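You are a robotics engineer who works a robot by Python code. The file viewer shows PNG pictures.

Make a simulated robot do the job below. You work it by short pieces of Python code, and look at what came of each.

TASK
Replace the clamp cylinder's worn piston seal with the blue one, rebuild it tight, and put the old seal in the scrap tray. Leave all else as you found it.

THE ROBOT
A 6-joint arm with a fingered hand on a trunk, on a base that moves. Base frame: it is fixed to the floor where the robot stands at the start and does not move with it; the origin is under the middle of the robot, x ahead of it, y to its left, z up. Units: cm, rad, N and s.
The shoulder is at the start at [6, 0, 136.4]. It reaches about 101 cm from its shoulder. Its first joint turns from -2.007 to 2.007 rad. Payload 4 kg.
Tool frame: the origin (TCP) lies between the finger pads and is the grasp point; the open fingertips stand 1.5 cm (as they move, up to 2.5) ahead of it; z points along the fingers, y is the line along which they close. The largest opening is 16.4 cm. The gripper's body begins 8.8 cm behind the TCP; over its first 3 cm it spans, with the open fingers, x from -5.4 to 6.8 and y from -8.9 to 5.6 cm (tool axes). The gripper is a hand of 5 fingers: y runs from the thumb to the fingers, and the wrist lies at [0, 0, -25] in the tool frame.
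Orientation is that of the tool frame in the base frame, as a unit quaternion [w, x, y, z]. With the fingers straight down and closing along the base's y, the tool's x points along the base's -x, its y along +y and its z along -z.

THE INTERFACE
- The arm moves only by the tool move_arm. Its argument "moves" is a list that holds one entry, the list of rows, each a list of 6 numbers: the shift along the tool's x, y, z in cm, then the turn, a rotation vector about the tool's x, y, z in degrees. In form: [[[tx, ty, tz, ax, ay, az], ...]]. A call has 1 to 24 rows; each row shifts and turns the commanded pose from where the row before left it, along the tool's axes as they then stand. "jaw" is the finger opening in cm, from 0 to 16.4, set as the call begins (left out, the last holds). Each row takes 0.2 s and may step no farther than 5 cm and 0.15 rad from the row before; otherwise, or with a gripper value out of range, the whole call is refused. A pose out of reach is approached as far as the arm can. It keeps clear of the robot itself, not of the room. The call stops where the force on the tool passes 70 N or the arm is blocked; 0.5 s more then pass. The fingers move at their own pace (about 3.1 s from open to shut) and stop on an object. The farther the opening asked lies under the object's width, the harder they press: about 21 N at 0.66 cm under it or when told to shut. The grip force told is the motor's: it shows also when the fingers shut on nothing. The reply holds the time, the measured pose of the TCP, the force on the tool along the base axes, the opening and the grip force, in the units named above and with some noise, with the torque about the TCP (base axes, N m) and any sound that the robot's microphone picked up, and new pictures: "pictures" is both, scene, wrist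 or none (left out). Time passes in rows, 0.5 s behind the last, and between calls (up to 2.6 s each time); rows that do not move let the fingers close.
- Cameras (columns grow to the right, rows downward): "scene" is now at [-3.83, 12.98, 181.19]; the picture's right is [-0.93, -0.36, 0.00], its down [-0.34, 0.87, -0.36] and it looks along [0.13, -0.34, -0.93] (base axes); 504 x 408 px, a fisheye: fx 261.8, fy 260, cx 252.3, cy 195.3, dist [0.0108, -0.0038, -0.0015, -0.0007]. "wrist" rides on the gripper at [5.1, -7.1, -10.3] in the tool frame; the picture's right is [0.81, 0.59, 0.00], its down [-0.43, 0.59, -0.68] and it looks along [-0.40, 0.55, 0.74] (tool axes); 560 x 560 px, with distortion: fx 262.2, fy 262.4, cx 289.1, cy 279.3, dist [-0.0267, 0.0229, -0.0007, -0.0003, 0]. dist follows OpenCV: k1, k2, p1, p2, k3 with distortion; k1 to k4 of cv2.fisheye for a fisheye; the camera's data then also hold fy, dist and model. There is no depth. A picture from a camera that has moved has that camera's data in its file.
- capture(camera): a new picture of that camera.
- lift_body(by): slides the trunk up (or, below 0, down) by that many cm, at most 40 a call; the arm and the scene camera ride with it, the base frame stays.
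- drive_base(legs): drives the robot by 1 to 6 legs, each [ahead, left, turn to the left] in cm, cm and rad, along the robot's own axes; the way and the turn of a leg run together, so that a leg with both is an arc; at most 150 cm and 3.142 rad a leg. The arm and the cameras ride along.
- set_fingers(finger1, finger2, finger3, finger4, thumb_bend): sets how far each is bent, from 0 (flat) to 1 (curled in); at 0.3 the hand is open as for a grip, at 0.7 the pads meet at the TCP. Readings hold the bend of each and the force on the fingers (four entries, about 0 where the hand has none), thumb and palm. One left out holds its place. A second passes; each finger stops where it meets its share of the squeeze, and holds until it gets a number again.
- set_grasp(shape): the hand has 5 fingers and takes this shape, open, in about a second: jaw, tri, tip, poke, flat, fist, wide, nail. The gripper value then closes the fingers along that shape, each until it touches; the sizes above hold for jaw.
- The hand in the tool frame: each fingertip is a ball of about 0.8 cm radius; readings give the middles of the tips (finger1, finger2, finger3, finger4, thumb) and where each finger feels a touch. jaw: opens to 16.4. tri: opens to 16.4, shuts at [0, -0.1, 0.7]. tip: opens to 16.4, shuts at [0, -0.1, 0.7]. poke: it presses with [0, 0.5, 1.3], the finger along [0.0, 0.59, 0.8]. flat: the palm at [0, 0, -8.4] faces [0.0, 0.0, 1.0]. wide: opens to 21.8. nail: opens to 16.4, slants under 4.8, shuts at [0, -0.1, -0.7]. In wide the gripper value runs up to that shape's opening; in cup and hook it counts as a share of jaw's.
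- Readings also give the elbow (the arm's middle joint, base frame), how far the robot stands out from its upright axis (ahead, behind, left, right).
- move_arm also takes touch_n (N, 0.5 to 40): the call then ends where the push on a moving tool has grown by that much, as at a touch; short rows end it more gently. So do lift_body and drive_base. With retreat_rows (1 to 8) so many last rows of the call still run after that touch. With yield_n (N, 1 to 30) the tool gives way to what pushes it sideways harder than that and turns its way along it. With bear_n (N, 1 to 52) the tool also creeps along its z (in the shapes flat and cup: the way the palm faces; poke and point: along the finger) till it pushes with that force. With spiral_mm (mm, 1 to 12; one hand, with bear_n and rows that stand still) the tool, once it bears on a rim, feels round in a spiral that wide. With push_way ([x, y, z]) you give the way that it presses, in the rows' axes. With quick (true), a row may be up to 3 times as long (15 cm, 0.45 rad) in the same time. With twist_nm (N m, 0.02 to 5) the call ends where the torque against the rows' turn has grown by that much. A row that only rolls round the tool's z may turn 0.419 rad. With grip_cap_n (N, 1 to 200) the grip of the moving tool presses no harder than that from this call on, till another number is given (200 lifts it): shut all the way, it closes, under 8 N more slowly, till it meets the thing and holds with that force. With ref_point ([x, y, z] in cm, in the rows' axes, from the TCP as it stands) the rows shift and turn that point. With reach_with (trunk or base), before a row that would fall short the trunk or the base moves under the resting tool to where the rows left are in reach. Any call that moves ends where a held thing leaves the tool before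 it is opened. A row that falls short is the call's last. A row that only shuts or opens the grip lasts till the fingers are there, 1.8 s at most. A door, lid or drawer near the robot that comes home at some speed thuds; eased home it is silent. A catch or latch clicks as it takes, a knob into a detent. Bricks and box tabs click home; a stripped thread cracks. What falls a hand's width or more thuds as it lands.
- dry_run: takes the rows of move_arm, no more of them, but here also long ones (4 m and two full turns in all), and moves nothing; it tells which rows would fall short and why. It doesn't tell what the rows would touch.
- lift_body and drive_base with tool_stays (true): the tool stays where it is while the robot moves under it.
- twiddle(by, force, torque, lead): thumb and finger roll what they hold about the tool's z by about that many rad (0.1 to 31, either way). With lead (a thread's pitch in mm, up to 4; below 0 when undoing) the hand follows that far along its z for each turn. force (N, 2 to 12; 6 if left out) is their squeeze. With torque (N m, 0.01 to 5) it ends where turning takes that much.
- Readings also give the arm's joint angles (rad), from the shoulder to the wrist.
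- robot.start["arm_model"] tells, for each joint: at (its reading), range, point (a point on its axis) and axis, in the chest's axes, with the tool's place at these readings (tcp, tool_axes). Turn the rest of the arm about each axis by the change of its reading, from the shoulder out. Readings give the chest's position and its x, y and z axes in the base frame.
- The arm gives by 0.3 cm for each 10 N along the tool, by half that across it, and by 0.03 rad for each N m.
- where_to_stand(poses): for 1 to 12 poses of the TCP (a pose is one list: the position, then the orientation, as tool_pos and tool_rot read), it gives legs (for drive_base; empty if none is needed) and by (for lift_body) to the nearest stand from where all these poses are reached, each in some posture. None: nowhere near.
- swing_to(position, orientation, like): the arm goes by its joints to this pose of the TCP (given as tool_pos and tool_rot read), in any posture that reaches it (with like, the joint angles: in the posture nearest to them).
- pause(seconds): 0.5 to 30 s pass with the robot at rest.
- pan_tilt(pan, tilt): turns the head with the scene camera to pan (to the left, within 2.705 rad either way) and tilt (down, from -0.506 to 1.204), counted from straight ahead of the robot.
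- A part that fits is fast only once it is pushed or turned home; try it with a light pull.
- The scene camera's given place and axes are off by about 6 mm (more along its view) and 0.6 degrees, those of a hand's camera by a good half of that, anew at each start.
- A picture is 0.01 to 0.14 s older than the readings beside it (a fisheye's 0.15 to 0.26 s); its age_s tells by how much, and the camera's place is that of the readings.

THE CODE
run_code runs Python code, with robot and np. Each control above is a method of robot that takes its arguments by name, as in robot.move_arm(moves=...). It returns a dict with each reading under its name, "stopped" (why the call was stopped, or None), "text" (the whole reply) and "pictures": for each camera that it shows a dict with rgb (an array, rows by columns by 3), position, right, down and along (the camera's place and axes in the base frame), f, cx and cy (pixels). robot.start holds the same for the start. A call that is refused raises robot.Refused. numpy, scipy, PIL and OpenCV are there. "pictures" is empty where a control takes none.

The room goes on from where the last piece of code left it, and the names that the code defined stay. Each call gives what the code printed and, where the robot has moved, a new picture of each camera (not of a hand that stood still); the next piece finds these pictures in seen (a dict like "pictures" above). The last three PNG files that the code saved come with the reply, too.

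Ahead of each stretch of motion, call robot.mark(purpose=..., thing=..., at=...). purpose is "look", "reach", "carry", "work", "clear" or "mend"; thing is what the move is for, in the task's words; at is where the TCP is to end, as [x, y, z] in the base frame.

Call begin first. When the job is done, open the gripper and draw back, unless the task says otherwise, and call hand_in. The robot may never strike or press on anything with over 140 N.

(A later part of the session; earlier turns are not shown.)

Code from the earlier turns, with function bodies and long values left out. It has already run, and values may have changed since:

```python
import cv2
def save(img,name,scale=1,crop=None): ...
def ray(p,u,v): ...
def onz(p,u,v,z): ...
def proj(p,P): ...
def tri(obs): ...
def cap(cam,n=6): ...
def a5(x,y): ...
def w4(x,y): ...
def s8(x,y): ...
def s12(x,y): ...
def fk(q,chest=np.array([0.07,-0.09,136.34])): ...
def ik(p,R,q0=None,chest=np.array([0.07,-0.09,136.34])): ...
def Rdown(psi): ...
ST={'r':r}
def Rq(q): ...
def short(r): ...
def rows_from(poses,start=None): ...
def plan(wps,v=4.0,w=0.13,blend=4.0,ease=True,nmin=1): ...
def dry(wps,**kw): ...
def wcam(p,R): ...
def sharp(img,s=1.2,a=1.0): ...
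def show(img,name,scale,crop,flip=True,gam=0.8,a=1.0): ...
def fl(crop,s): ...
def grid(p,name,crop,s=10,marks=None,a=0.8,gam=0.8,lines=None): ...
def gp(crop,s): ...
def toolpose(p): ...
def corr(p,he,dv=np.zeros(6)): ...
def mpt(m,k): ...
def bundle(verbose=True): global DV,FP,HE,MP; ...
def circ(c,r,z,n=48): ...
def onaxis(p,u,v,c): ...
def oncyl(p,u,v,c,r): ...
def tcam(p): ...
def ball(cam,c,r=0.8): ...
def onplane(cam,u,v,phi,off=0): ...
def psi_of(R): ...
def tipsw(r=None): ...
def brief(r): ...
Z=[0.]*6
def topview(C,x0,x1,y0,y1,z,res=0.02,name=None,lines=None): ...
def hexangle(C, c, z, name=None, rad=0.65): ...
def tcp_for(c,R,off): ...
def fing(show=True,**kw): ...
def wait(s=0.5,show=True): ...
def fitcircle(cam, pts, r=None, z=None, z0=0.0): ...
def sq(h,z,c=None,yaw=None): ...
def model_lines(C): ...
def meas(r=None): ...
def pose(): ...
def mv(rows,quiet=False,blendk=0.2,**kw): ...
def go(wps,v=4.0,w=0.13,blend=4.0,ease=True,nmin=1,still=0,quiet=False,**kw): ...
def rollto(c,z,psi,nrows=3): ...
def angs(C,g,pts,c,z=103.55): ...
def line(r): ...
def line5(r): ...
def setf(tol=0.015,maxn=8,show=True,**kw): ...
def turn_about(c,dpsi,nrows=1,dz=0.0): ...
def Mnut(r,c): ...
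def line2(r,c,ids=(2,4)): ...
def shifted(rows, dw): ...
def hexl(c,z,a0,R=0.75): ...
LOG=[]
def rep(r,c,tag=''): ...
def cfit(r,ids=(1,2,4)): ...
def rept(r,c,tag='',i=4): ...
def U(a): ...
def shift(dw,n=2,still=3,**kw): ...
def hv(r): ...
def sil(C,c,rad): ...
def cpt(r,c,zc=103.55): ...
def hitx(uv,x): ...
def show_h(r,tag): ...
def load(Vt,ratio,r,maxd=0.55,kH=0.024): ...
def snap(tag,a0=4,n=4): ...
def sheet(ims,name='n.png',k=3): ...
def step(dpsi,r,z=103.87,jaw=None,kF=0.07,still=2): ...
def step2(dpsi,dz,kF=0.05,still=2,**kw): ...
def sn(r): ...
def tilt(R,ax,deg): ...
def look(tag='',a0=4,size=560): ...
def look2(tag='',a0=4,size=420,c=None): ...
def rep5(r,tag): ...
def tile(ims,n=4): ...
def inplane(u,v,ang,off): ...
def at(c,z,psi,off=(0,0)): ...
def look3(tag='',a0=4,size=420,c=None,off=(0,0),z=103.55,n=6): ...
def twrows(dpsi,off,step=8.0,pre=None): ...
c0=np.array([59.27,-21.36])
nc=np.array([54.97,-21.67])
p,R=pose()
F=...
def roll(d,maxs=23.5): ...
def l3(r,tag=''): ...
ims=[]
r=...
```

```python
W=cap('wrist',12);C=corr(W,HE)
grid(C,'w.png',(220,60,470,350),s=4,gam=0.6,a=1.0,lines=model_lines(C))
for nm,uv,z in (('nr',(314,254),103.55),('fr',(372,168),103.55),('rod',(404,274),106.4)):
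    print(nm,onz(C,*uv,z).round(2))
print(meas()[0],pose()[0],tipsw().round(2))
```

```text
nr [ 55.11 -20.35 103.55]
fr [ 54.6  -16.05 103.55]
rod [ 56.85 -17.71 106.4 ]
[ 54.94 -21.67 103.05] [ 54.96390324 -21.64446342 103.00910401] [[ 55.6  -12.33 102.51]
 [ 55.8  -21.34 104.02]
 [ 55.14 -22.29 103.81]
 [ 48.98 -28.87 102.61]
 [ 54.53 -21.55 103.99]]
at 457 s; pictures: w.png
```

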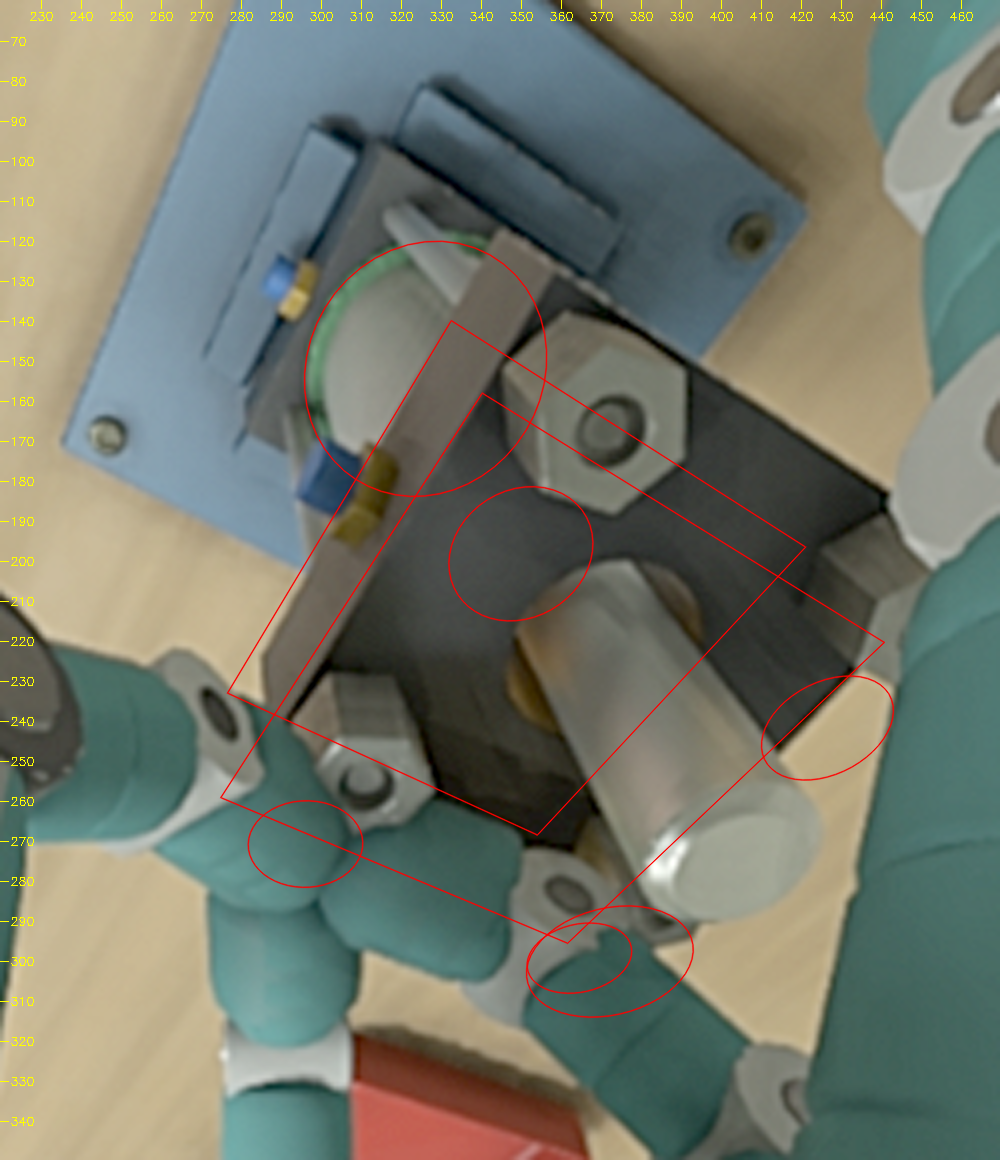

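```python
ST['cmd']=meas();p,R=pose()
robot.mark(purpose='mend',thing='clamp cylinder',at=[float(p[0]-0.2),float(p[1]-1.6),104.6])
r=go([(p+[-0.25,-1.6,0.1],R)],v=0.2,quiet=True);l3(r,'ease')
p,R=pose()
r=go([(p+[0,0,1.3],Rdown(-122)),at(nc,104.7,-140)],v=0.6,w=0.14,blend=0.3,quiet=True,jaw=2.0,still=1);l3(r,'over')
W=cap('wrist',12);C=corr(W,HE)
grid(C,'w.png',(220,60,470,350),s=4,gam=0.6,a=1.0,lines=model_lines(C))
sheet([look3('over',a0=32)],k=1)
```

```text
ease t459.1 p[-0.17, -1.65, 103.02] psi-112 F[-0.7, -0.5, 0.1] Mz0.0 w0.0 gf21.0 ff[0.0, 0.0, 0.0] 
over t461.0 p[-0.2, -0.07, 104.66] psi-140 F[0.4, -0.8, 0.6] Mz0.0 w2.03 gf0.0 ff[0.0, 0.0, 0.2]
at 461 s; pictures: scene, wrist, w.png, n.png
```

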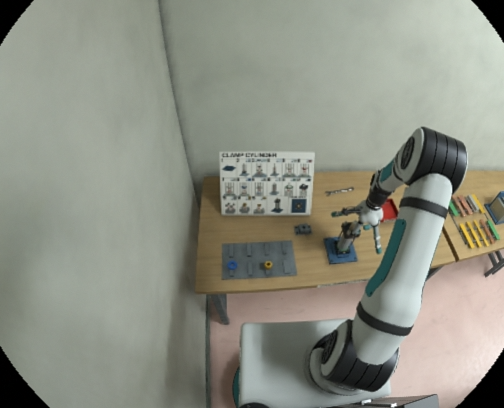

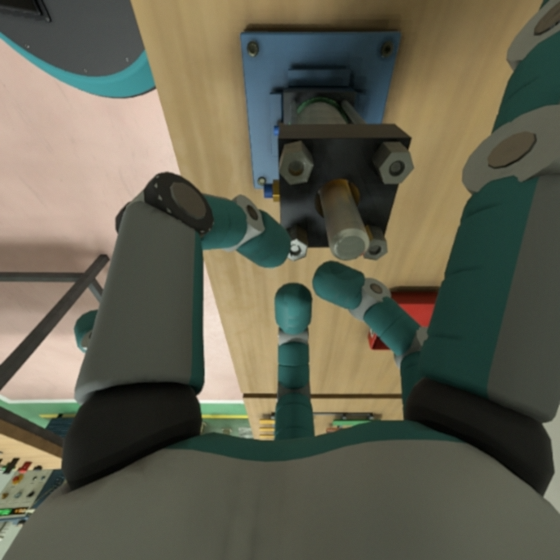

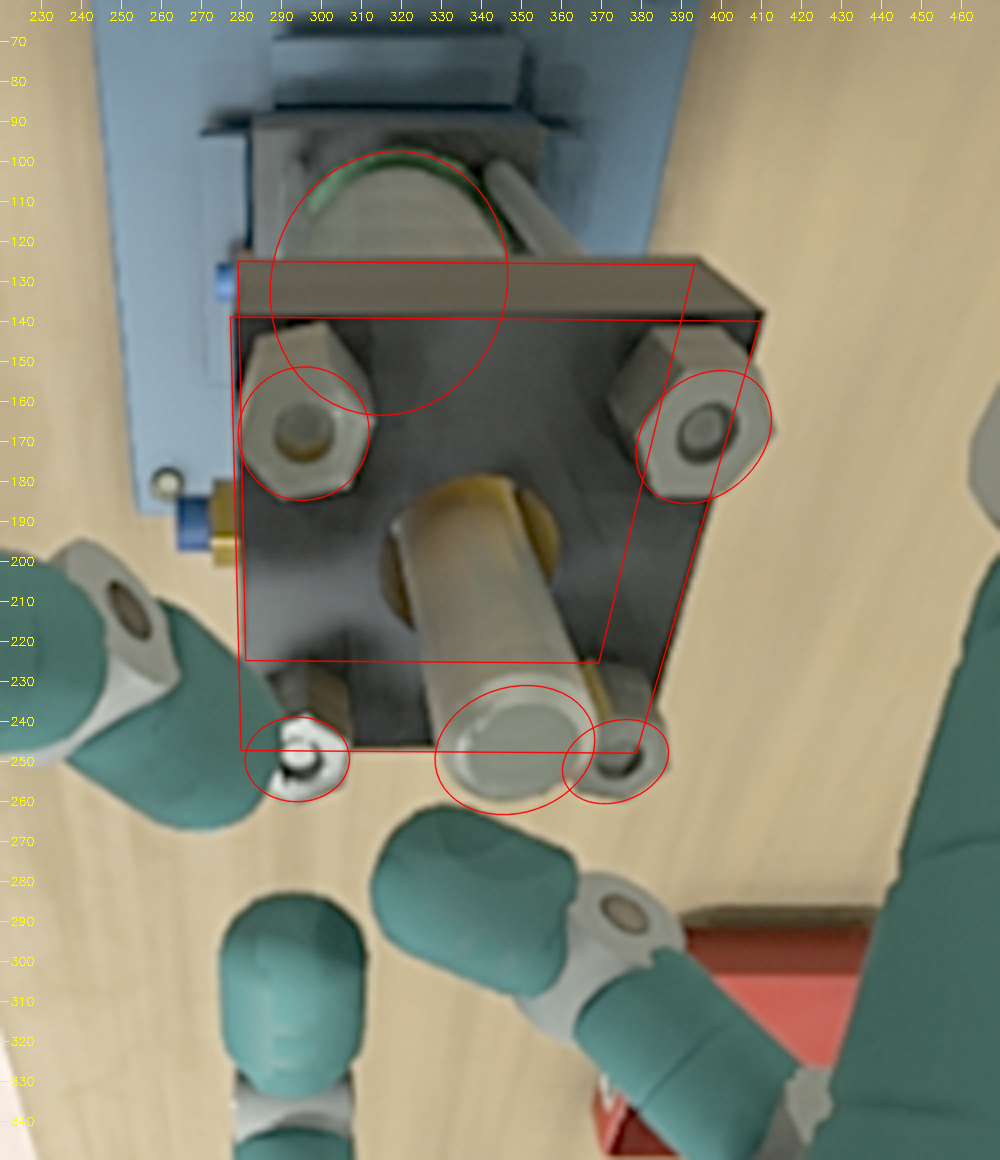

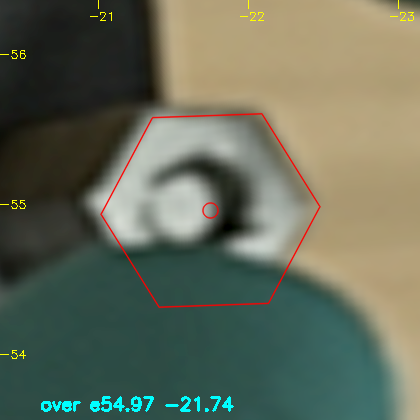

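```python
c0=nc.copy();nc=np.array([54.73,-17.36]);OFF=(0.0,0.42)
t=at(nc,103.27,-50,OFF)
robot.mark(purpose='reach',thing='near-left nut',at=list(map(float,t[0])))
r=go([at(c0,107.6,-125),at((c0+nc)/2,107.9,-95),at(nc,107.5,-62,OFF),at(nc,106.0,-52,OFF),t],v=1.5,w=0.145,blend=0.8,quiet=True,still=1,jaw=2.5);l3(r,'down')
ims=[look3('down',a0=15,off=OFF)]
sheet(ims,k=1)
```

```text
down t464.2 p[-0.16, -0.23, 103.15] psi-50 F[0.6, -1.1, 0.6] Mz0.0 w2.49 gf0.1 ff[0.1, 0.0, 0.0]
at 464 s; pictures: scene, wrist, n.png
```

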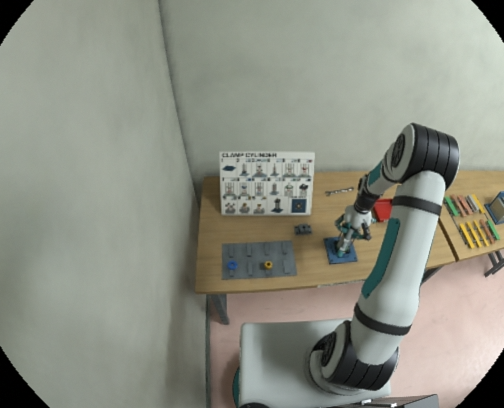

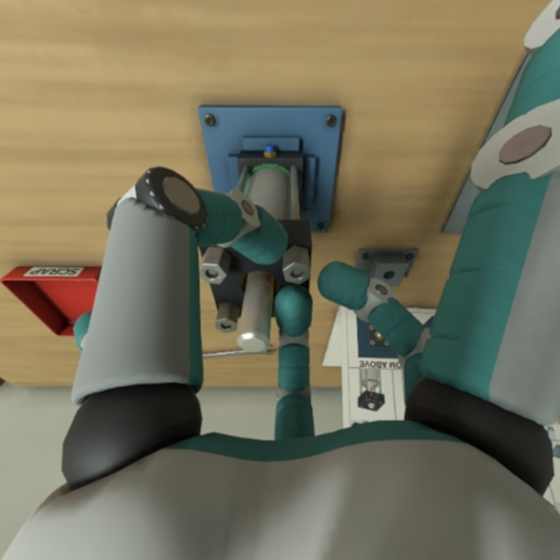

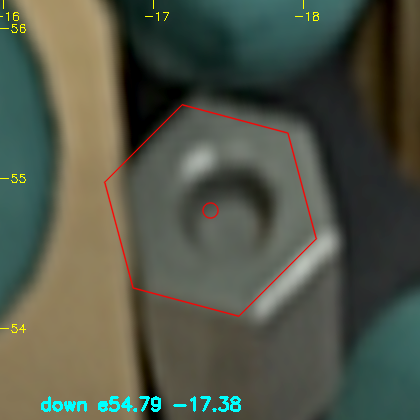

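```python
def full(maxn=6,thr=19.5):
    r=ST['r']
    for i in range(maxn):
        if r['grasp_force']>thr or r['stopped']: break
        r=mv([Z]*2,quiet=True)
    return r
robot.mark(purpose='work',thing='near-left nut (undo)',at=[nc[0],nc[1],103.25])
r=mv([[-0.12,-0.08,0,0,0,0]]+[Z]*10,jaw=0.0,quiet=True);r=full();rad,zz,F=rep5(r,'grip')
ims=[look3('grip',a0=13,off=(0,0.42))]
for i,a in enumerate((16,12,12)):
    if r['stopped'] or r['grip_width']<0.55 or np.hypot(*F[:2])>6: break
    r=mv(twrows(a,(0,0.40),step=4.1),quiet=True);rad,zz,F=rep5(r,'tw');ims.append(look3('tw',a0=13,off=(0,0.42)))
sheet(ims,k=4)
```

```text
grip t467.7 p[-0.27, -0.31, 103.26] psi-50.2 F[0.7, -0.4, 2.6] M[0.0, -0.04, 0.01] Mn 0.013 ff[12.1, 12.8, 16.3] r[1.38, 1.26, 1.19] a[82.0, -10.0, -140.0] z[104.0, 103.96, 103.94] tool[[0.99, 1.43, -0.75], [-0.9, 1.21, -0.7], [0.07, -0.79, -0.68]] 
    gf 21.2 w 0.69 touch r,z [None, (1.19, 103.33), (1.05, 103.21), None, (0.46, 103.36)]
tw t468.9 p[-0.18, -0.53, 103.23] psi-34.2 F[0.9, 0.8, 3.3] M[0.02, -0.04, -0.09] Mn -0.087 ff[15.4, 16.1, 17.9] r[1.18, 1.29, 1.26] a[93.0, -6.0, -118.0] z[103.9, 103.88, 104.03] tool[[0.86, 1.48, -0.68], [-0.99, 1.15, -0.66], [0.01, -0.72, -0.8]] 
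    gf 21.1 w 0.66 touch r,z [None, (1.27, 103.36), (1.1, 103.25), None, (0.3, 103.28)]
tw t469.9 p[-0.11, -0.59, 103.36] psi-22.3 F[-0.3, -1.2, 2.3] M[0.01, -0.01, -0.07] Mn -0.07 ff[17.7, 14.6, 16.3] r[1.22, 1.31, 1.31] a[101.0, -0.0, -107.0] z[104.14, 104.08, 104.16] tool[[0.8, 1.6, -0.79], [-1.09, 1.07, -0.73], [0.01, -0.72, -0.8]] 
    gf 21.0 w 0.66 touch r,z [None, (1.21, 103.45), (0.97, 103.34), None, (0.22, 103.54)]
tw t471.0 p[0.16, -0.45, 103.34] psi-10.4 F[2.6, -0.5, 3.6] M[0.08, 0.06, -0.11] Mn -0.099 ff[20.4, 16.5, 15.5] r[1.44, 1.35, 1.14] a[104.0, 13.0, -89.0] z[103.99, 103.99, 104.12] tool[[0.83, 1.72, -0.66], [-1.0, 0.94, -0.66], [0.01, -0.71, -0.78]] 
    gf 21.3 w 0.65 touch r,z [None, (1.36, 103.3), (0.76, 103.36), None, (0.5, 103.3)]
at 471 s; pictures: scene, wrist, n.png
```

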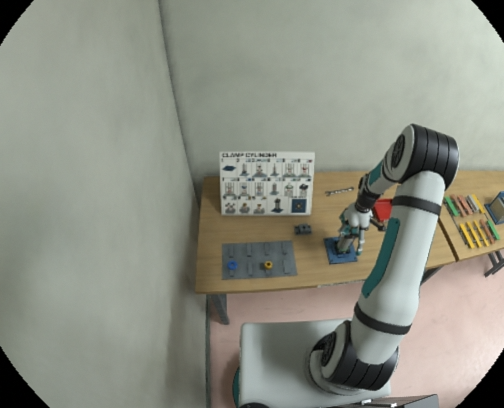

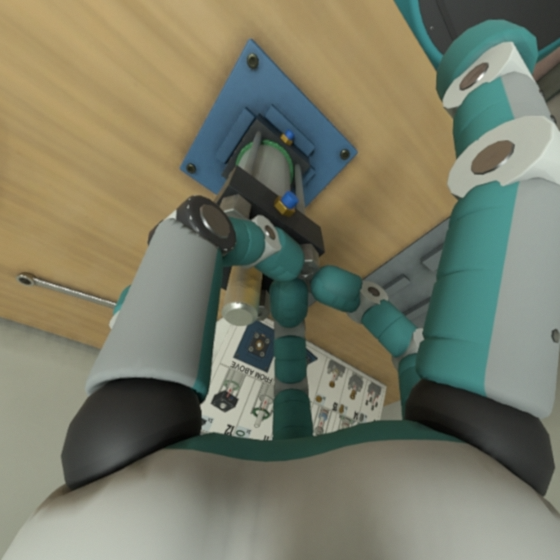

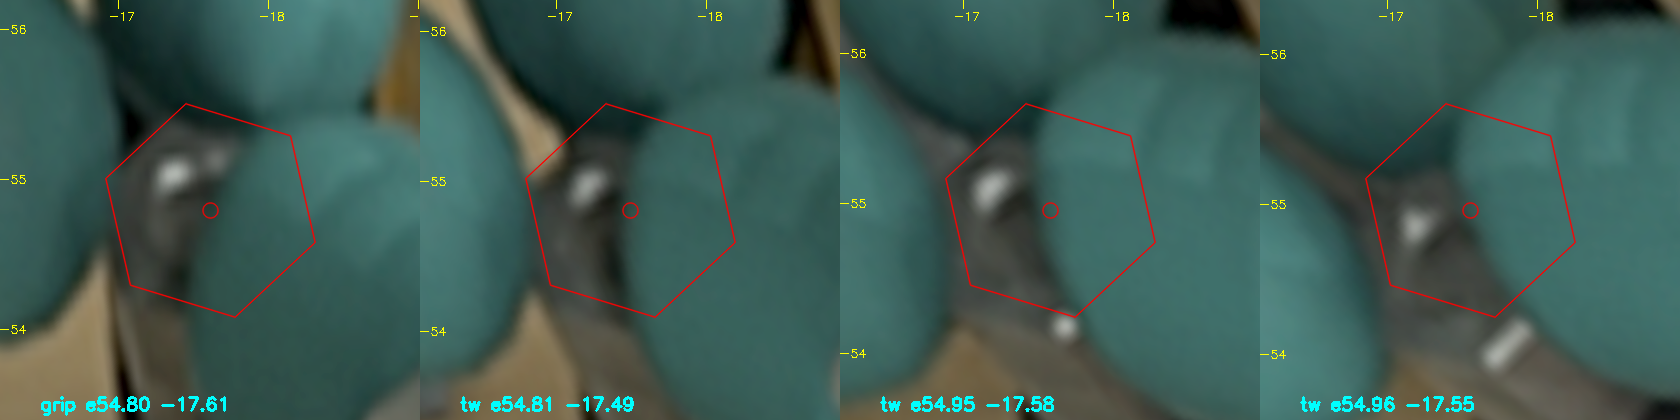

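```python
def simgrip(c0,th0,dth=75,mu=0.42,h=0.48,Fadv=(11,11,19.5),Fback=(24,24,25),Fmax=4.0,AF=1.28,sgn=1,nstep=5000,path=None):
    c0=np.array(c0,float);M=len(c0);th0=np.radians(np.array(th0,float))*np.ones(M)
    ang=np.radians([54,126,270]);e=np.stack([np.cos(ang),np.sin(ang)],1);t=np.stack([-e[:,1],e[:,0]],1)
    Ra=AF/2;Rc=Ra/np.cos(np.pi/6);k=165.;kt=165.;ks=100.
    rho=(c0@e.T)+Rc+0.02;m=rho.copy();s=np.zeros((M,3));u=np.zeros((M,2));Fadv=np.array(Fadv,float);Fback=np.array(Fback,float)
    ft=np.zeros((M,3,8));out=[];nclose=1500;dt=1/900.;th=th0.copy();dq=np.zeros((M,3,2));dc=np.zeros((M,2));c=c0.copy()
    for it in range(nclose+nstep):
        w=0 if it<nclose else sgn*np.radians(dth)/nstep;th=th+w
        cn=c0+u+(0 if path is None or it<nclose else path*min(1,(it-nclose)/nstep*dth/20.));dc=cn-c;c=cn
        fa=th[:,None]+np.arange(6)*np.pi/3;N=np.stack([np.cos(fa),np.sin(fa)],-1)
        V=c[:,None]+Rc*np.stack([np.cos(fa+np.pi/6),np.sin(fa+np.pi/6)],-1)
        # hex corners in the nails
        vr=np.einsum('mvk,fk->mfv',V,e)-rho[...,None];vs=np.einsum('mvk,fk->mfv',V,t)-s[...,None]
        side=h-abs(vs);pen1=np.clip(np.minimum(vr,side),0,None)
        n1=np.where((vr<side)[...,None],e[None,:,None,:],-np.sign(vs)[...,None]*t[None,:,None,:]);P1=np.broadcast_to(V[:,None],(M,3,6,2))
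        # nail corners in the hex
        Q=rho[...,None,None]*e[None,:,None,:]+(s[...,None]+np.array([-h,h]))[...,None]*t[None,:,None,:]
        dd=np.einsum('mfqk,mvk->mfqv',Q-c[:,None,None],N);j=dd.argmax(-1);pen2=np.clip(Ra-dd.max(-1),0,None)
        n2=N[np.arange(M)[:,None,None],j]
        pen=np.concatenate([pen1,pen2],2);n=np.concatenate([n1,n2],2);P=np.concatenate([P1,Q],2)
        fn=k*pen;tt=np.stack([-n[...,1],n[...,0]],-1);rr=P-c[:,None,None]
        rel=dc[:,None,None]+w*np.stack([-rr[...,1],rr[...,0]],-1)-dq[:,:,None]
        ft=np.clip(ft+kt*(rel*tt).sum(-1),-mu*fn,mu*fn)
        Fc=fn[...,None]*n+ft[...,None]*tt;Ff=Fc.sum(2);T=(rr[...,0]*Fc[...,1]-rr[...,1]*Fc[...,0]).sum((1,2))
        Fs=Ff.copy();ov=np.clip(Q[:,1,0,0]-Q[:,0,1,0],0,None)*(abs(Q[:,1,0,1]-Q[:,0,1,1])<0.6)*100;Fs[:,0,0]+=ov;Fs[:,1,0]-=ov
        Fr=(Fs*e).sum(-1);Fl=(Fs*t).sum(-1);sp=ks*(rho-m)
        lat=np.array([18,18,100.])*s+130*np.sign(s)*np.clip(abs(s)-0.3,0,None)
        drho=(Fr-sp)*dt;ds=(Fl-lat)*dt;rho=rho+drho;s=s+ds;dq=drho[...,None]*e+ds[...,None]*t
        m=m-0.0004*(sp<Fadv*min(1,0.1+it/1100))+np.clip(sp-Fback,0,None)/ks*0.1
        nu=np.linalg.norm(u,axis=1,keepdims=True)+1e-9;u=u+(-Ff.sum(1)-u/nu*np.minimum(20*nu,Fmax))*dt*0.5
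        if it>=nclose and (it-nclose)%(nstep//25)==0: out.append((np.degrees(th),sgn*T/100,np.linalg.norm(Ff,axis=-1),c.copy(),s.copy()))
    return [np.array(x) for x in zip(*out)]
import time;t0=time.time()
# flats' normals at 30 deg (mod 60) = thumb flush
th,T,Fm,cc,ss=simgrip([(0,0),(0,0.42),(0.15,-0.1),(0.3,0),(0.4,-0.2),(-0.25,0)],30-25)
print(time.time()-t0)
np.set_printoptions(linewidth=200,suppress=True)
print((th[:,0]-30).round(0))
for i in range(T.shape[1]): print(T[:,i].round(2));print('    F',Fm[[9,12,20],i].round(0).tolist(),'c',cc[[0,9,12,20],i].round(2).tolist(),'s',ss[12,i].round(2))
```

```text
1.078789472579956
[-25. -22. -19. -16. -13. -10.  -7.  -4.  -1.   2.   5.   8.  11.  14.  17.  20.  23.  26.  29.  32.  35.  38.  41.  44.  47.]
[0.01 0.04 0.07 0.08 0.09 0.1  0.1  0.11 0.09 0.1  0.11 0.13 0.14 0.16 0.17 0.17 0.18 0.18 0.22 0.26 0.31 0.36 0.26 0.29 0.14]
    F [[13.0, 14.0, 21.0], [12.0, 15.0, 23.0], [14.0, 15.0, 31.0]] c [[-0.0, 0.05], [-0.01, 0.0], [-0.04, 0.01], [-0.18, 0.02]] s [0.25 0.3  0.11]
[0.   0.03 0.05 0.06 0.07 0.08 0.08 0.09 0.07 0.08 0.1  0.13 0.16 0.19 0.22 0.25 0.29 0.37 0.41 0.41 0.19 0.18 0.16 0.13 0.11]
    F [[13.0, 13.0, 21.0], [14.0, 16.0, 23.0], [24.0, 22.0, 25.0]] c [[-0.0, 0.47], [-0.02, 0.45], [-0.02, 0.49], [0.03, 0.67]] s [0.3  0.33 0.13]
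[0.01 0.04 0.02 0.06 0.08 0.09 0.1  0.12 0.13 0.15 0.21 0.19 0.19 0.19 0.18 0.18 0.17 0.16 0.07 0.09 0.1  0.1  0.1  0.09 0.08]
    F [[13.0, 12.0, 20.0], [16.0, 15.0, 22.0], [14.0, 14.0, 24.0]] c [[0.15, -0.03], [0.14, -0.05], [0.2, -0.02], [0.27, -0.02]] s [0.27 0.33 0.09]
[0.   0.03 0.01 0.02 0.07 0.11 0.15 0.18 0.21 0.25 0.3  0.2  0.21 0.21 0.2  0.19 0.18 0.18 0.1  0.07 0.09 0.11 0.13 0.16 0.21]
    F [[15.0, 15.0, 26.0], [20.0, 13.0, 28.0], [19.0, 21.0, 25.0]] c [[0.3, 0.06], [0.25, 0.02], [0.36, 0.03], [0.55, 0.0]] s [0.35 0.31 0.12]
[-0.02  0.01  0.03  0.04  0.05  0.08  0.11  0.16  0.2   0.25  0.14  0.14  0.15  0.14  0.14  0.14  0.13  0.08  0.1   0.13  0.02  0.02  0.    0.    0.  ]
    F [[14.0, 18.0, 27.0], [17.0, 15.0, 25.0], [13.0, 11.0, 14.0]] c [[0.4, -0.12], [0.32, -0.09], [0.46, -0.06], [0.74, -0.06]] s [0.32 0.33 0.11]
[0.01 0.04 0.07 0.09 0.1  0.1  0.1  0.1  0.1  0.11 0.11 0.11 0.11 0.11 0.1  0.09 0.1  0.14 0.12 0.13 0.16 0.21 0.22 0.17 0.16]
    F [[13.0, 14.0, 21.0], [12.0, 15.0, 22.0], [11.0, 16.0, 24.0]] c [[-0.25, 0.05], [-0.24, 0.01], [-0.28, 0.01], [-0.49, -0.02]] s [0.25 0.3  0.11]
at 471 s; pictures: none, as the robot has not moved
```

```python
xs=np.arange(-0.1,0.51,0.1);ys=np.arange(-0.3,0.31,0.1)
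G=[(x,y) for y in ys for x in xs]
for h,mu in ((0.48,0.42),(0.38,0.42),(0.55,0.35)):
    th,T,Fm,cc,ss=simgrip(G,30-16,dth=50,h=h,mu=mu,nstep=3500)
    d=th[:,0]-30;Tm=np.minimum(T[1:],T[:-1]);sel=d[1:]<22
    print('h',h,'mu',mu,'cols x',xs.round(1))
    A_=Tm[sel].max(0).reshape(len(ys),-1);B_=d[1:][sel][Tm[sel].argmax(0)].reshape(len(ys),-1)
    for y,a,b in zip(ys,A_,B_): print('  y%+.1f'%y,a.round(2),b.round())
```

```text
h 0.48 mu 0.42 cols x [-0.1  0.   0.1  0.2  0.3  0.4  0.5]
  y-0.3 [0.15 0.17 0.16 0.2  0.22 0.15 0.11] [18. 18.  8.  8.  4. 12.  8.]
  y-0.2 [0.15 0.17 0.15 0.22 0.22 0.14 0.11] [18. 18. 10.  6.  6. 12. 10.]
  y-0.1 [0.15 0.17 0.15 0.22 0.2  0.15 0.12] [18. 18. 10.  8.  6. 16. 20.]
  y+0.0 [0.15 0.17 0.15 0.21 0.2  0.17 0.15] [18. 18. 10.  8.  6. 16. 20.]
  y+0.1 [0.15 0.17 0.15 0.2  0.18 0.12 0.16] [18. 18. 10.  8.  6.  8. 20.]
  y+0.2 [0.15 0.17 0.16 0.17 0.17 0.11 0.1 ] [18. 18. 10.  6.  6.  8.  6.]
  y+0.3 [0.15 0.26 0.14 0.16 0.16 0.1  0.1 ] [18. 20. 10.  6.  6.  8.  6.]
h 0.38 mu 0.42 cols x [-0.1  0.   0.1  0.2  0.3  0.4  0.5]
  y-0.3 [0.12 0.16 0.24 0.36 0.14 0.11 0.09] [12. 20. 10. 18. 12.  4.  6.]
  y-0.2 [0.12 0.15 0.19 0.39 0.13 0.11 0.09] [12. 20. 14. 20. 10.  4. 20.]
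  y-0.1 [0.12 0.15 0.19 0.31 0.14 0.12 0.1 ] [12. 20. 14. 12. 18. 16. 18.]
  y+0.0 [0.12 0.15 0.27 0.27 0.16 0.13 0.11] [12. 20. 20. 20. 16. 20. 20.]
  y+0.1 [0.12 0.24 0.24 0.24 0.12 0.15 0.13] [12. 20. 20. 20.  8. 20. 20.]
  y+0.2 [0.12 0.21 0.21 0.21 0.11 0.17 0.15] [12. 20. 20. 20.  8. 20. 20.]
  y+0.3 [0.18 0.18 0.18 0.19 0.1  0.09 0.16] [20. 20. 20. 20.  8.  6. 18.]
h 0.55 mu 0.35 cols x [-0.1  0.   0.1  0.2  0.3  0.4  0.5]
  y-0.3 [0.15 0.13 0.13 0.16 0.23 0.22 0.14] [18. 10. 10.  6.  6.  4. 10.]
  y-0.2 [0.15 0.13 0.13 0.16 0.21 0.21 0.13] [20. 10. 10.  6.  6.  4. 10.]
  y-0.1 [0.15 0.13 0.13 0.16 0.19 0.2  0.13] [20. 10. 10.  6.  6.  4. 20.]
  y+0.0 [0.15 0.16 0.13 0.18 0.19 0.18 0.1 ] [20. 20. 10.  8.  8.  4.  6.]
  y+0.1 [0.14 0.16 0.13 0.18 0.19 0.18 0.1 ] [20. 20. 10.  6.  8.  6.  6.]
  y+0.2 [0.14 0.16 0.13 0.17 0.17 0.16 0.09] [20. 20. 10.  6.  8.  6.  6.]
  y+0.3 [0.14 0.16 0.14 0.15 0.15 0.15 0.09] [20. 20. 10.  6.  6.  6.  6.]
at 471 s; pictures: none, as the robot has not moved
```

```python
from scipy import ndimage as ndi
def findhex(C,e,z=103.55,rng=0.4,Ra=0.635,a0=None,da=30):
    res=0.02;g=np.arange(-1.5,1.5001,res);X,Y=np.meshgrid(e[0]+g,e[1]+g,indexing='ij')
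    uv=proj(C,np.stack([X.ravel(),Y.ravel(),np.full(X.size,z)],1)).astype(np.float32)
    im=cv2.remap(C['rgb'].astype(np.float32),uv[:,0].reshape(X.shape),uv[:,1].reshape(X.shape),cv2.INTER_CUBIC)
    im=np.clip(im,1,255);teal=(im[...,1]-im[...,0])/(im[...,1]+im[...,0])>0.11
    inside=ndi.gaussian_filter((~teal).astype(float),2)
    L=np.sqrt(im);gx=np.stack([ndi.gaussian_filter(L[...,k],1.5,order=(1,0)) for k in range(3)],-1);gy=np.stack([ndi.gaussian_filter(L[...,k],1.5,order=(0,1)) for k in range(3)],-1)
    n_=int(rng/res);I=np.arange(-n_,n_+1)+75;best=(-1,);cache={}
    def gm(a):
        a=int(a)%180
        if a not in cache:
            c_,s_=np.cos(np.radians(a)),np.sin(np.radians(a));gn=np.linalg.norm(gx*c_+gy*s_,axis=-1);gt=np.linalg.norm(-gx*s_+gy*c_,axis=-1)
            cache[a]=np.sqrt(np.clip(gn-1.5*gt,0,0.35))
        return cache[a]
    for a in (range(0,60,2) if a0 is None else range(int(a0)-da,int(a0)+da+1,2)):
        S=0
        for k in range(6):
            an=a+30+60*k;nn=U(an)[:2];tt=np.array([-nn[1],nn[0]]);Gm=gm(an)
            for s_ in np.linspace(-0.28,0.28,8):
                q=np.round((Ra*nn+s_*tt)/res).astype(int);q2=np.round(((Ra-0.14)*nn+s_*tt)/res).astype(int)
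                S=S+Gm[np.ix_(I+q[0],I+q[1])]*inside[np.ix_(I+q2[0],I+q2[1])]
        i,j=np.unravel_index(S.argmax(),S.shape)
        if S[i,j]>best[0]: best=(S[i,j],np.array([e[0]+g[I[i]],e[1]+g[I[j]]]),a)
    return best
def look4(tag='',off=(0,0),z=103.55,size=360,n=6,**kw):
    W=cap('wrist',n);C=corr(W,HE);pc,Rc=toolpose(W);e=(pc+Rc@np.array([off[0],off[1],0.]))[:2]
    sc,c,a=findhex(C,e,z,**kw);o=(Rc.T@np.array([c[0]-pc[0],c[1]-pc[1],0]))[:2]
    im=topview(C,e[0]-1.4,e[0]+1.4,e[1]-1.4,e[1]+1.4,z,res=2.8/size,lines=[hexl(c,z,a,0.73),circ(e,0.05,z)])
    cv2.putText(im,tag+' a%d o%.2f %.2f s%.0f'%(a,o[0],o[1],sc),(30,size-10),0,0.55,(0,255,255),2);ST['C']=C
    return im[:size,:size],o,a,c
OFF=(0.22,-0.18);ST['cmd']=meas()
r=mv([[0,0,-0.05,0,0,0],[0,0.1,-0.05,0,0,3]],jaw=2.1,quiet=True);l3(r,'open')
r=go([at(nc,103.4,-35,(0.1,0.1)),at(nc,103.28,-62,OFF)],v=0.5,w=0.145,blend=0.2,ease=False,quiet=True,still=1);l3(r,'back')
im,o,a,c=look4('back',OFF);print(o,a,c);sheet([im],k=1)
```

```text
open t473.5 p[0.13, -0.55, 103.21] psi-13 F[-0.4, -0.1, 0.6] Mz-0.02 w2.15 gf0.0 ff[0.1, 0.1, 0.0] 
back t475.2 p[0.08, -0.21, 103.26] psi-62 F[-0.7, -0.6, -1.3] Mz0.02 w2.13 gf0.0 ff[0.0, 0.2, 0.0] 
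[ 0.24341171 -0.05409568] 16 [ 54.71569835 -17.40397191]
at 475 s; pictures: scene, wrist, n.png
```

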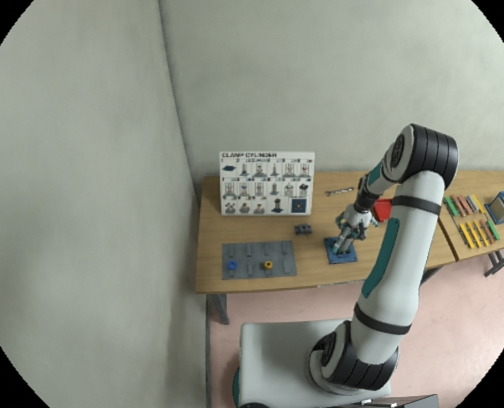

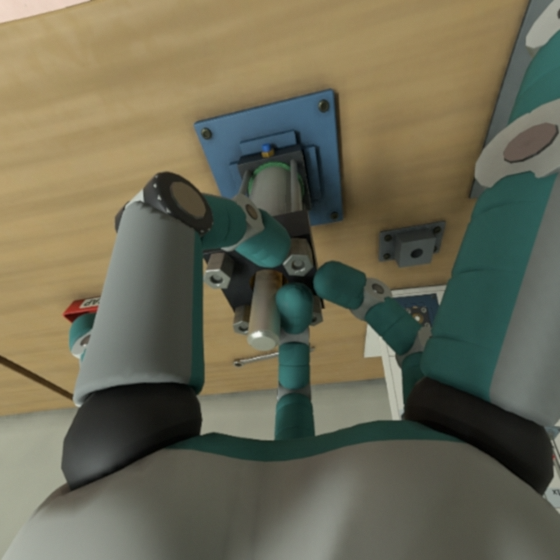

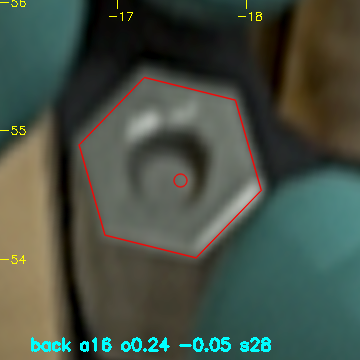

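```python
r=mv([[0.02,0.09,0.05,0,0,0]]+[Z]*10,jaw=0.0,quiet=True);r=full();rad,zz,F=rep5(r,'grip')
ims=[]
for i,a in enumerate((18,9,9,12)):
    if r['stopped'] or r['grip_width']<0.55 or np.hypot(*F[:2])>6: break
    r=mv(twrows(a,OFF,step=6.1 if i==0 else 3.1),quiet=True);rad,zz,F=rep5(r,'tw');im,o,a_,c=look4('tw',OFF,rng=0.25);ims.append(im)
sheet(ims,k=4)
```

```text
grip t477.8 p[0.27, -0.1, 103.3] psi-61.8 F[0.9, 0.3, 1.6] M[-0.01, 0.0, 0.01] Mn 0.012 ff[12.8, 11.4, 17.7] r[1.15, 1.06, 1.08] a[45.0, -15.0, -136.0] z[103.94, 104.12, 104.02] tool[[0.54, 0.91, -0.64], [-0.51, 0.58, -0.82], [-0.07, -1.23, -0.72]] 
    gf 21.0 w 0.62 touch r,z [None, (0.72, 103.29), (0.51, 103.42), None, (0.98, 103.33)]
tw t478.9 p[0.3, -0.05, 103.29] psi-44.0 F[2.2, 0.9, 3.2] M[0.02, -0.02, -0.13] Mn -0.126 ff[11.0, 13.7, 18.3] r[1.13, 1.15, 1.1] a[54.0, -10.0, -117.0] z[104.02, 104.15, 104.01] tool[[0.41, 0.95, -0.73], [-0.7, 0.47, -0.86], [-0.07, -1.23, -0.72]] 
    gf 21.1 w 0.56 touch r,z [None, (0.64, 103.21), (0.37, 103.31), None, (0.89, 103.3)]
tw t480.0 p[0.35, -0.05, 103.29] psi-35.0 F[3.4, 0.5, 4.1] M[-0.03, 0.01, -0.13] Mn -0.127 ff[14.4, 13.6, 21.5] r[1.27, 1.3, 1.14] a[55.0, 0.0, -105.0] z[103.94, 104.13, 104.01] tool[[0.32, 1.11, -0.65], [-0.74, 0.59, -0.84], [-0.07, -1.23, -0.72]] 
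    gf 21.0 w 0.6 touch r,z [None, (0.6, 103.21), (0.46, 103.39), None, (0.9, 103.34)]
tw t480.9 p[0.4, -0.05, 103.35] psi-26.3 F[2.8, -2.1, 4.5] M[-0.05, 0.0, -0.08] Mn -0.087 ff[16.3, 13.1, 21.6] r[1.24, 1.26, 1.19] a[61.0, 1.0, -94.0] z[104.0, 104.15, 104.07] tool[[0.32, 1.11, -0.65], [-0.74, 0.45, -0.8], [-0.07, -1.23, -0.72]] 
    gf 20.7 w 0.59 touch r,z [None, (0.56, 103.22), (0.38, 103.42), None, (0.97, 103.35)]
tw t482.1 p[0.13, 0.01, 103.39] psi-14.0 F[-2.2, 2.1, 9.8] M[0.0, -0.05, 0.04] Mn 0.043 ff[0.0, 19.3, 0.0] r[0.71, 0.31, 0.59] a[168.0, 73.0, -88.0] z[104.4, 104.35, 104.35] tool[[0.84, -0.07, -1.01], [0.11, 0.27, -0.96], [-0.04, -0.61, -0.96]] 
    gf 0.1 w 0.0 touch r,z [None, None, (0.21, 103.78), None, None]
at 482 s; pictures: scene, wrist, n.png
```

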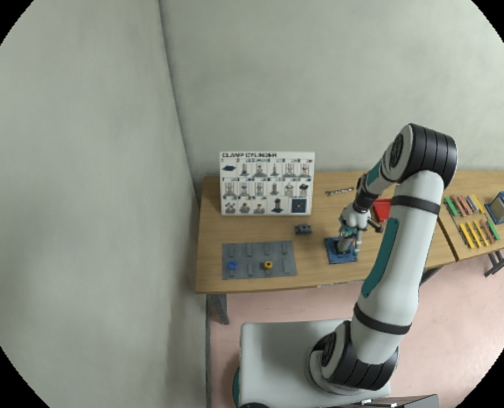

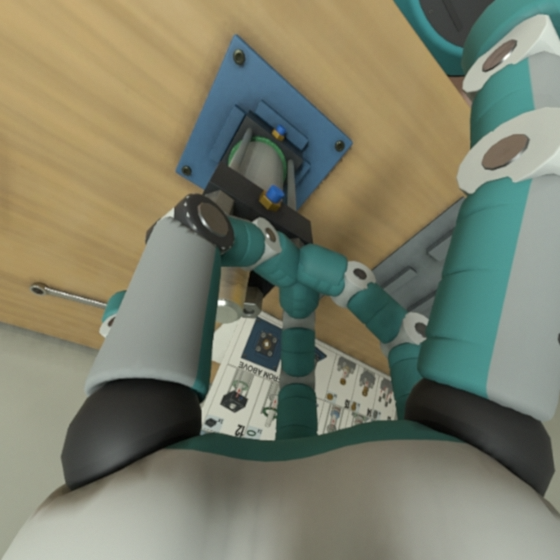

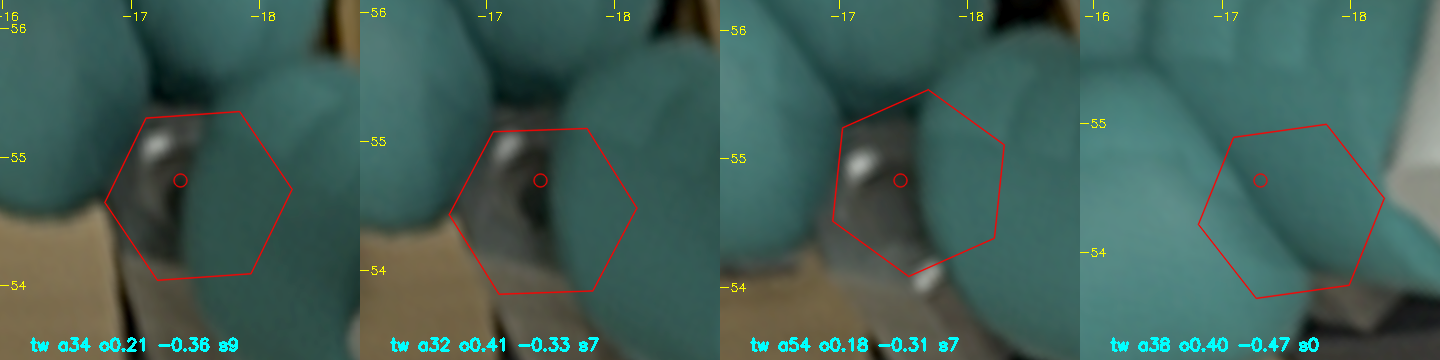

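```python
ST['cmd']=meas();p,R=pose()
robot.mark(purpose='clear',thing='near-left nut',at=[nc[0],nc[1],107.6])
r=go([at(nc,104.6,-18),at(nc,107.6,-35)],v=1.6,w=0.145,blend=0.3,ease=False,quiet=True,jaw=2.1);l3(r,'up')
robot.mark(purpose='reach',thing='near-left nut',at=[nc[0],nc[1],103.25])
r=mv(roll(-225),quiet=True);l3(r,'rolled');print(r['joints allow a turn about the tool\'s z of'])
r=go([at(nc,105.0,-270),at(nc,103.27,-274)],v=1.2,w=0.145,blend=0.3,quiet=True,still=1);l3(r,'down');print(r['joints allow a turn about the tool\'s z of'])
im,o,a,c=look4('down',(0,0));print(o,a,c);sheet([im],k=1)
```

```text
up t483.4 p[0.06, 0.24, 107.37] psi-35 F[-0.3, 0.4, 0.5] Mz-0.02 w2.09 gf0.1 ff[0.1, 0.1, 0.1] 
rolled t486.1 p[0.05, 0.1, 107.28] psi100 F[0.0, -0.7, 0.2] Mz-0.01 w2.09 gf0.1 ff[0.1, 0.0, 0.0] 
[0.349, -5.585]
down t487.3 p[0.03, -0.06, 103.11] psi86 F[0.0, 0.0, -0.2] Mz0.01 w2.09 gf0.0 ff[0.0, 0.0, 0.0] 
[0.175, -5.76]
[-0.1369824   0.04935143] 18 [ 54.59215059 -17.15133082]
at 487 s; pictures: scene, wrist, n.png
```

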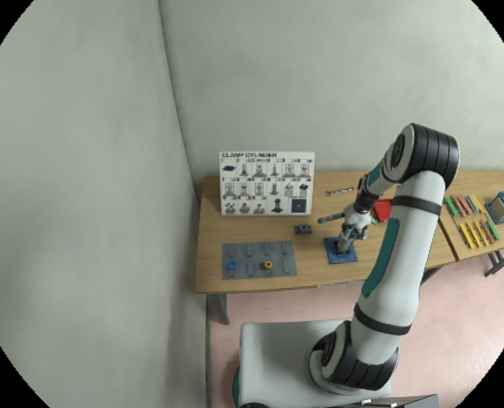

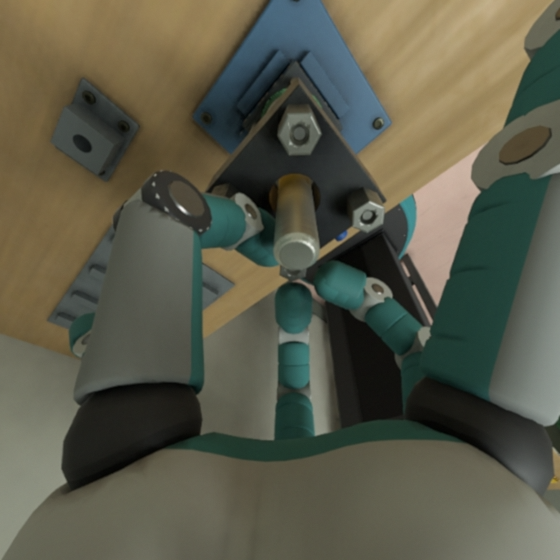

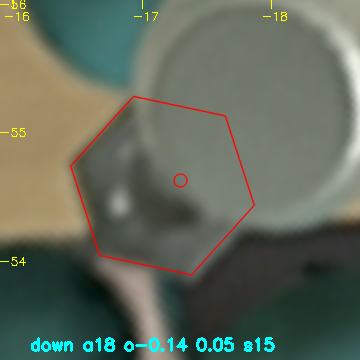

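```python
NC={'nr':np.array([54.97,-21.66]),'nl':np.array([54.72,-17.38]),'fl':np.array([58.99,-17.10]),'fr':np.array([59.26,-21.38])}
NZ={k:103.55 for k in NC}
def fitall(show=True,n=8,keys=None,minsc=12):
    W=cap('wrist',n);C=corr(W,HE);pc,Rc=toolpose(W);A_=[];b=[];ims=[];ang={}
    for k in (keys or NC):
        sc,c,a=findhex(C,NC[k],NZ[k],rng=0.5,Ra=0.65);ang[k]=a
        v=(NC[k]-C['position'][:2])/(C['position'][2]-NZ[k])
        if sc>minsc: w=(sc-8)/20;A_+=[[w,0,w*v[0]],[0,w,w*v[1]]];b+=list(w*(c-NC[k]))
        im=topview(C,NC[k][0]-1.4,NC[k][0]+1.4,NC[k][1]-1.4,NC[k][1]+1.4,NZ[k],res=2.8/300,lines=[hexl(c,NZ[k],a,0.75)])[:300,:300].copy()
        cv2.putText(im,'%s a%d s%.0f %.2f %.2f'%(k,a,sc,*(c-NC[k])),(30,290),0,0.5,(0,255,255),2);ims.append(im)
    A_+=[[0,0,0.08]];b+=[0]
    x=np.linalg.lstsq(np.array(A_),np.array(b),rcond=None)[0]
    pt=pc-x   # the TCP in the frame in which the nuts are at NC, NZ
    if show: sheet(ims,k=4)
    ST['C']=C;return pt,Rc,ang,x
pt,Rc,ang,x=fitall();print(pt.round(2),ang,x.round(2),'cmd',pose()[0].round(2),'off',(Rc.T@np.array([*(NC['nl']-pt[:2]),0])).round(2))
```

```text
[ 54.71 -17.41 103.09] {'nr': 26, 'nl': 16, 'fl': 22, 'fr': 48} [-0.08  0.12  0.05] cmd [ 54.74 -17.37 103.24] off [-0.03 -0.    0.  ]
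at 487 s; pictures: n.png
```

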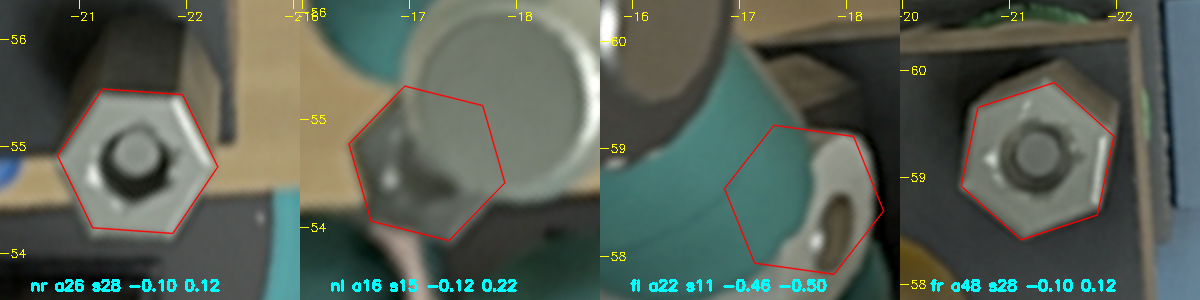

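```python
robot.mark(purpose='work',thing='near-left nut (undo)',at=[nc[0],nc[1],103.2])
r=mv([[-0.03,0,-0.05,0,0,0]]+[Z]*10,jaw=0.0,quiet=True);r=full(thr=15);rad,zz,F=rep5(r,'grip')
ims=[]
for i,a in enumerate((44,12,9,8)):
    if r['stopped'] or r['grip_width']<0.6 or np.hypot(*F[:2])>6: break
    r=mv(roll(a,11.1 if i==0 else 4.1),quiet=True);rad,zz,F=rep5(r,'tw');ims.append(look3('tw',a0=16))
sheet(ims,k=4)
```

```text
grip t490.4 p[0.03, -0.05, 103.12] psi86.3 F[-0.8, -0.3, 3.0] M[0.04, 0.02, -0.05] Mn -0.05 ff[10.0, 13.7, 17.4] r[1.26, 1.2, 1.29] a[-147.0, 137.0, -5.0] z[103.84, 103.84, 103.86] tool[[0.71, 1.04, -0.73], [-0.82, 0.96, -0.72], [-0.02, -1.26, -0.74]] 
    gf 21.0 w 0.71 touch r,z [None, (0.79, 103.31), (0.8, 103.2), None, (0.72, 103.18)]
tw t491.7 p[0.13, 0.05, 103.32] psi129.9 F[1.1, 0.4, 5.7] M[-0.04, 0.05, -0.09] Mn -0.09 ff[16.6, 12.2, 21.9] r[1.24, 1.2, 1.22] a[-120.0, 167.0, 40.0] z[103.95, 104.03, 104.09] tool[[0.38, 1.29, -0.63], [-1.01, 0.85, -0.71], [-0.05, -1.09, -0.77]] 
    gf 20.7 w 0.67 touch r,z [None, (0.82, 103.25), (0.76, 103.17), None, (0.66, 103.41)]
tw t492.6 p[0.01, 0.03, 103.41] psi141.4 F[-0.9, 1.3, 5.6] M[-0.07, -0.03, -0.26] Mn -0.26 ff[20.1, 12.3, 23.4] r[1.34, 1.19, 1.12] a[-109.0, 173.0, 54.0] z[104.04, 104.12, 104.18] tool[[0.46, 1.29, -0.63], [-1.0, 0.66, -0.71], [-0.05, -1.09, -0.77]] 
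    gf 20.9 w 0.61 touch r,z [None, (0.81, 103.36), (0.62, 103.18), None, (0.69, 103.55)]
tw t493.6 p[-0.08, 0.01, 103.42] psi150.9 F[-3.7, 1.0, 8.6] M[-0.05, -0.02, -0.2] Mn -0.2 ff[22.3, 12.8, 23.1] r[1.37, 1.26, 1.06] a[-101.0, -167.0, 68.0] z[104.01, 104.16, 104.19] tool[[0.49, 1.27, -0.6], [-0.86, 0.82, -0.74], [-0.05, -1.09, -0.77]] 
    gf 21.6 w 0.66 touch r,z [None, (0.78, 103.29), (0.64, 103.37), None, (0.75, 103.55)]
tw t494.5 p[-0.02, 0.12, 103.29] psi159.0 F[-3.3, 1.2, 5.1] M[-0.04, -0.04, -0.1] Mn -0.096 ff[12.6, 14.3, 19.9] r[1.28, 1.14, 1.2] a[-44.0, -133.0, 74.0] z[103.97, 104.04, 104.06] tool[[1.24, 0.6, -0.69], [-0.37, 1.16, -0.75], [-0.05, -1.09, -0.77]] 
    gf 20.7 w 0.66 touch r,z [None, (1.0, 103.27), (0.8, 103.26), None, (0.61, 103.33)]
at 494 s; pictures: scene, wrist, n.png
```

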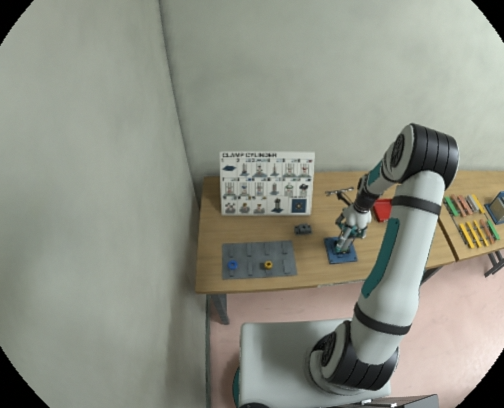

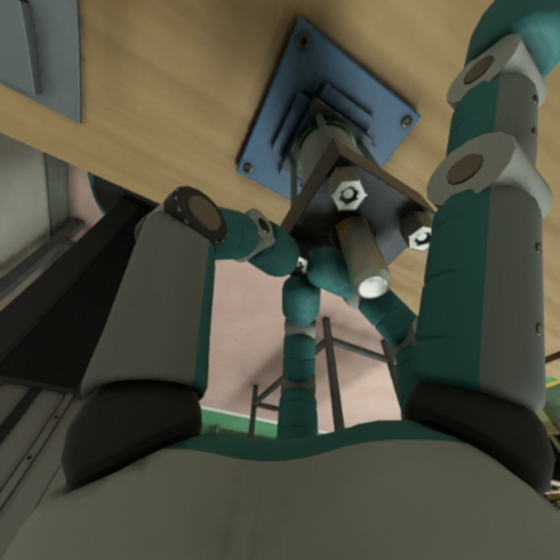

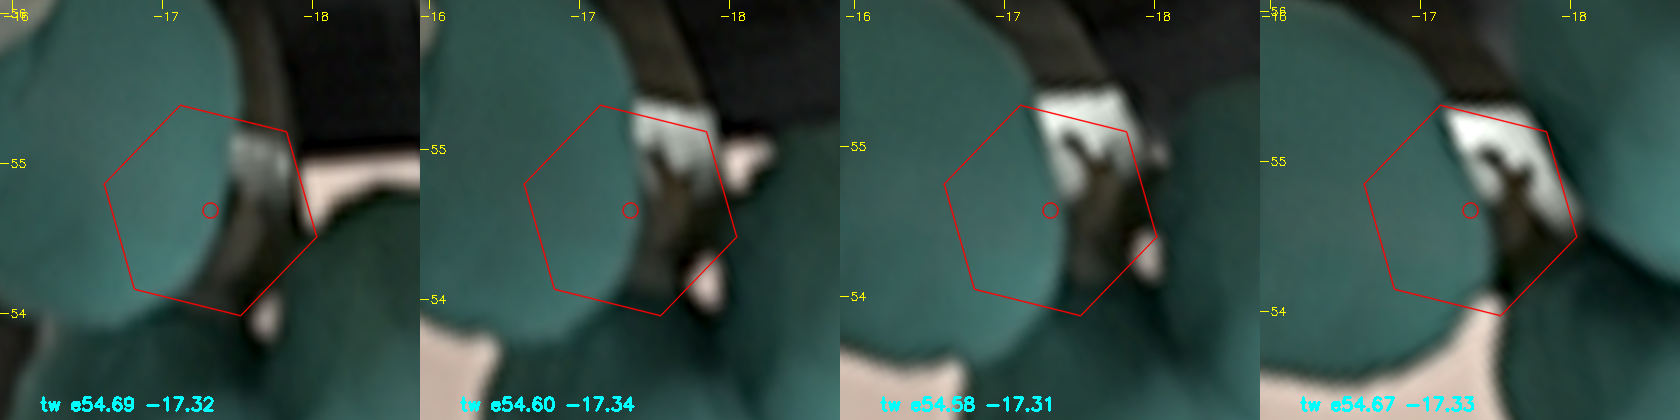

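```python
ST['cmd']=meas();p,R=pose()
r=mv([Z,Z]+rollto(nc,103.4,-250,3)+rollto(nc,103.4,-250,3)[:0],jaw=2.0,quiet=True)
r=mv(rollto(nc,103.25,-272,2),quiet=True);l3(r,'back')
pt,Rc,ang,x=fitall();print(pt.round(2),ang,x.round(2),'cmd',pose()[0].round(2),'off',(Rc.T@np.array([*(NC['nl']-pt[:2]),0])).round(2))
```

```text
back t498.0 p[0.04, -0.14, 103.05] psi88 F[0.1, 0.0, 0.8] Mz0.01 w2.05 gf0.1 ff[0.0, 0.1, 0.0] 
[ 54.71 -17.48 103.12] {'nr': 28, 'nl': 30, 'fl': 2, 'fr': 48} [ 0.12  0.02 -0.09] cmd [ 54.74 -17.39 103.21] off [-0.1 -0.   0. ]
at 498 s; pictures: scene, wrist, n.png
```

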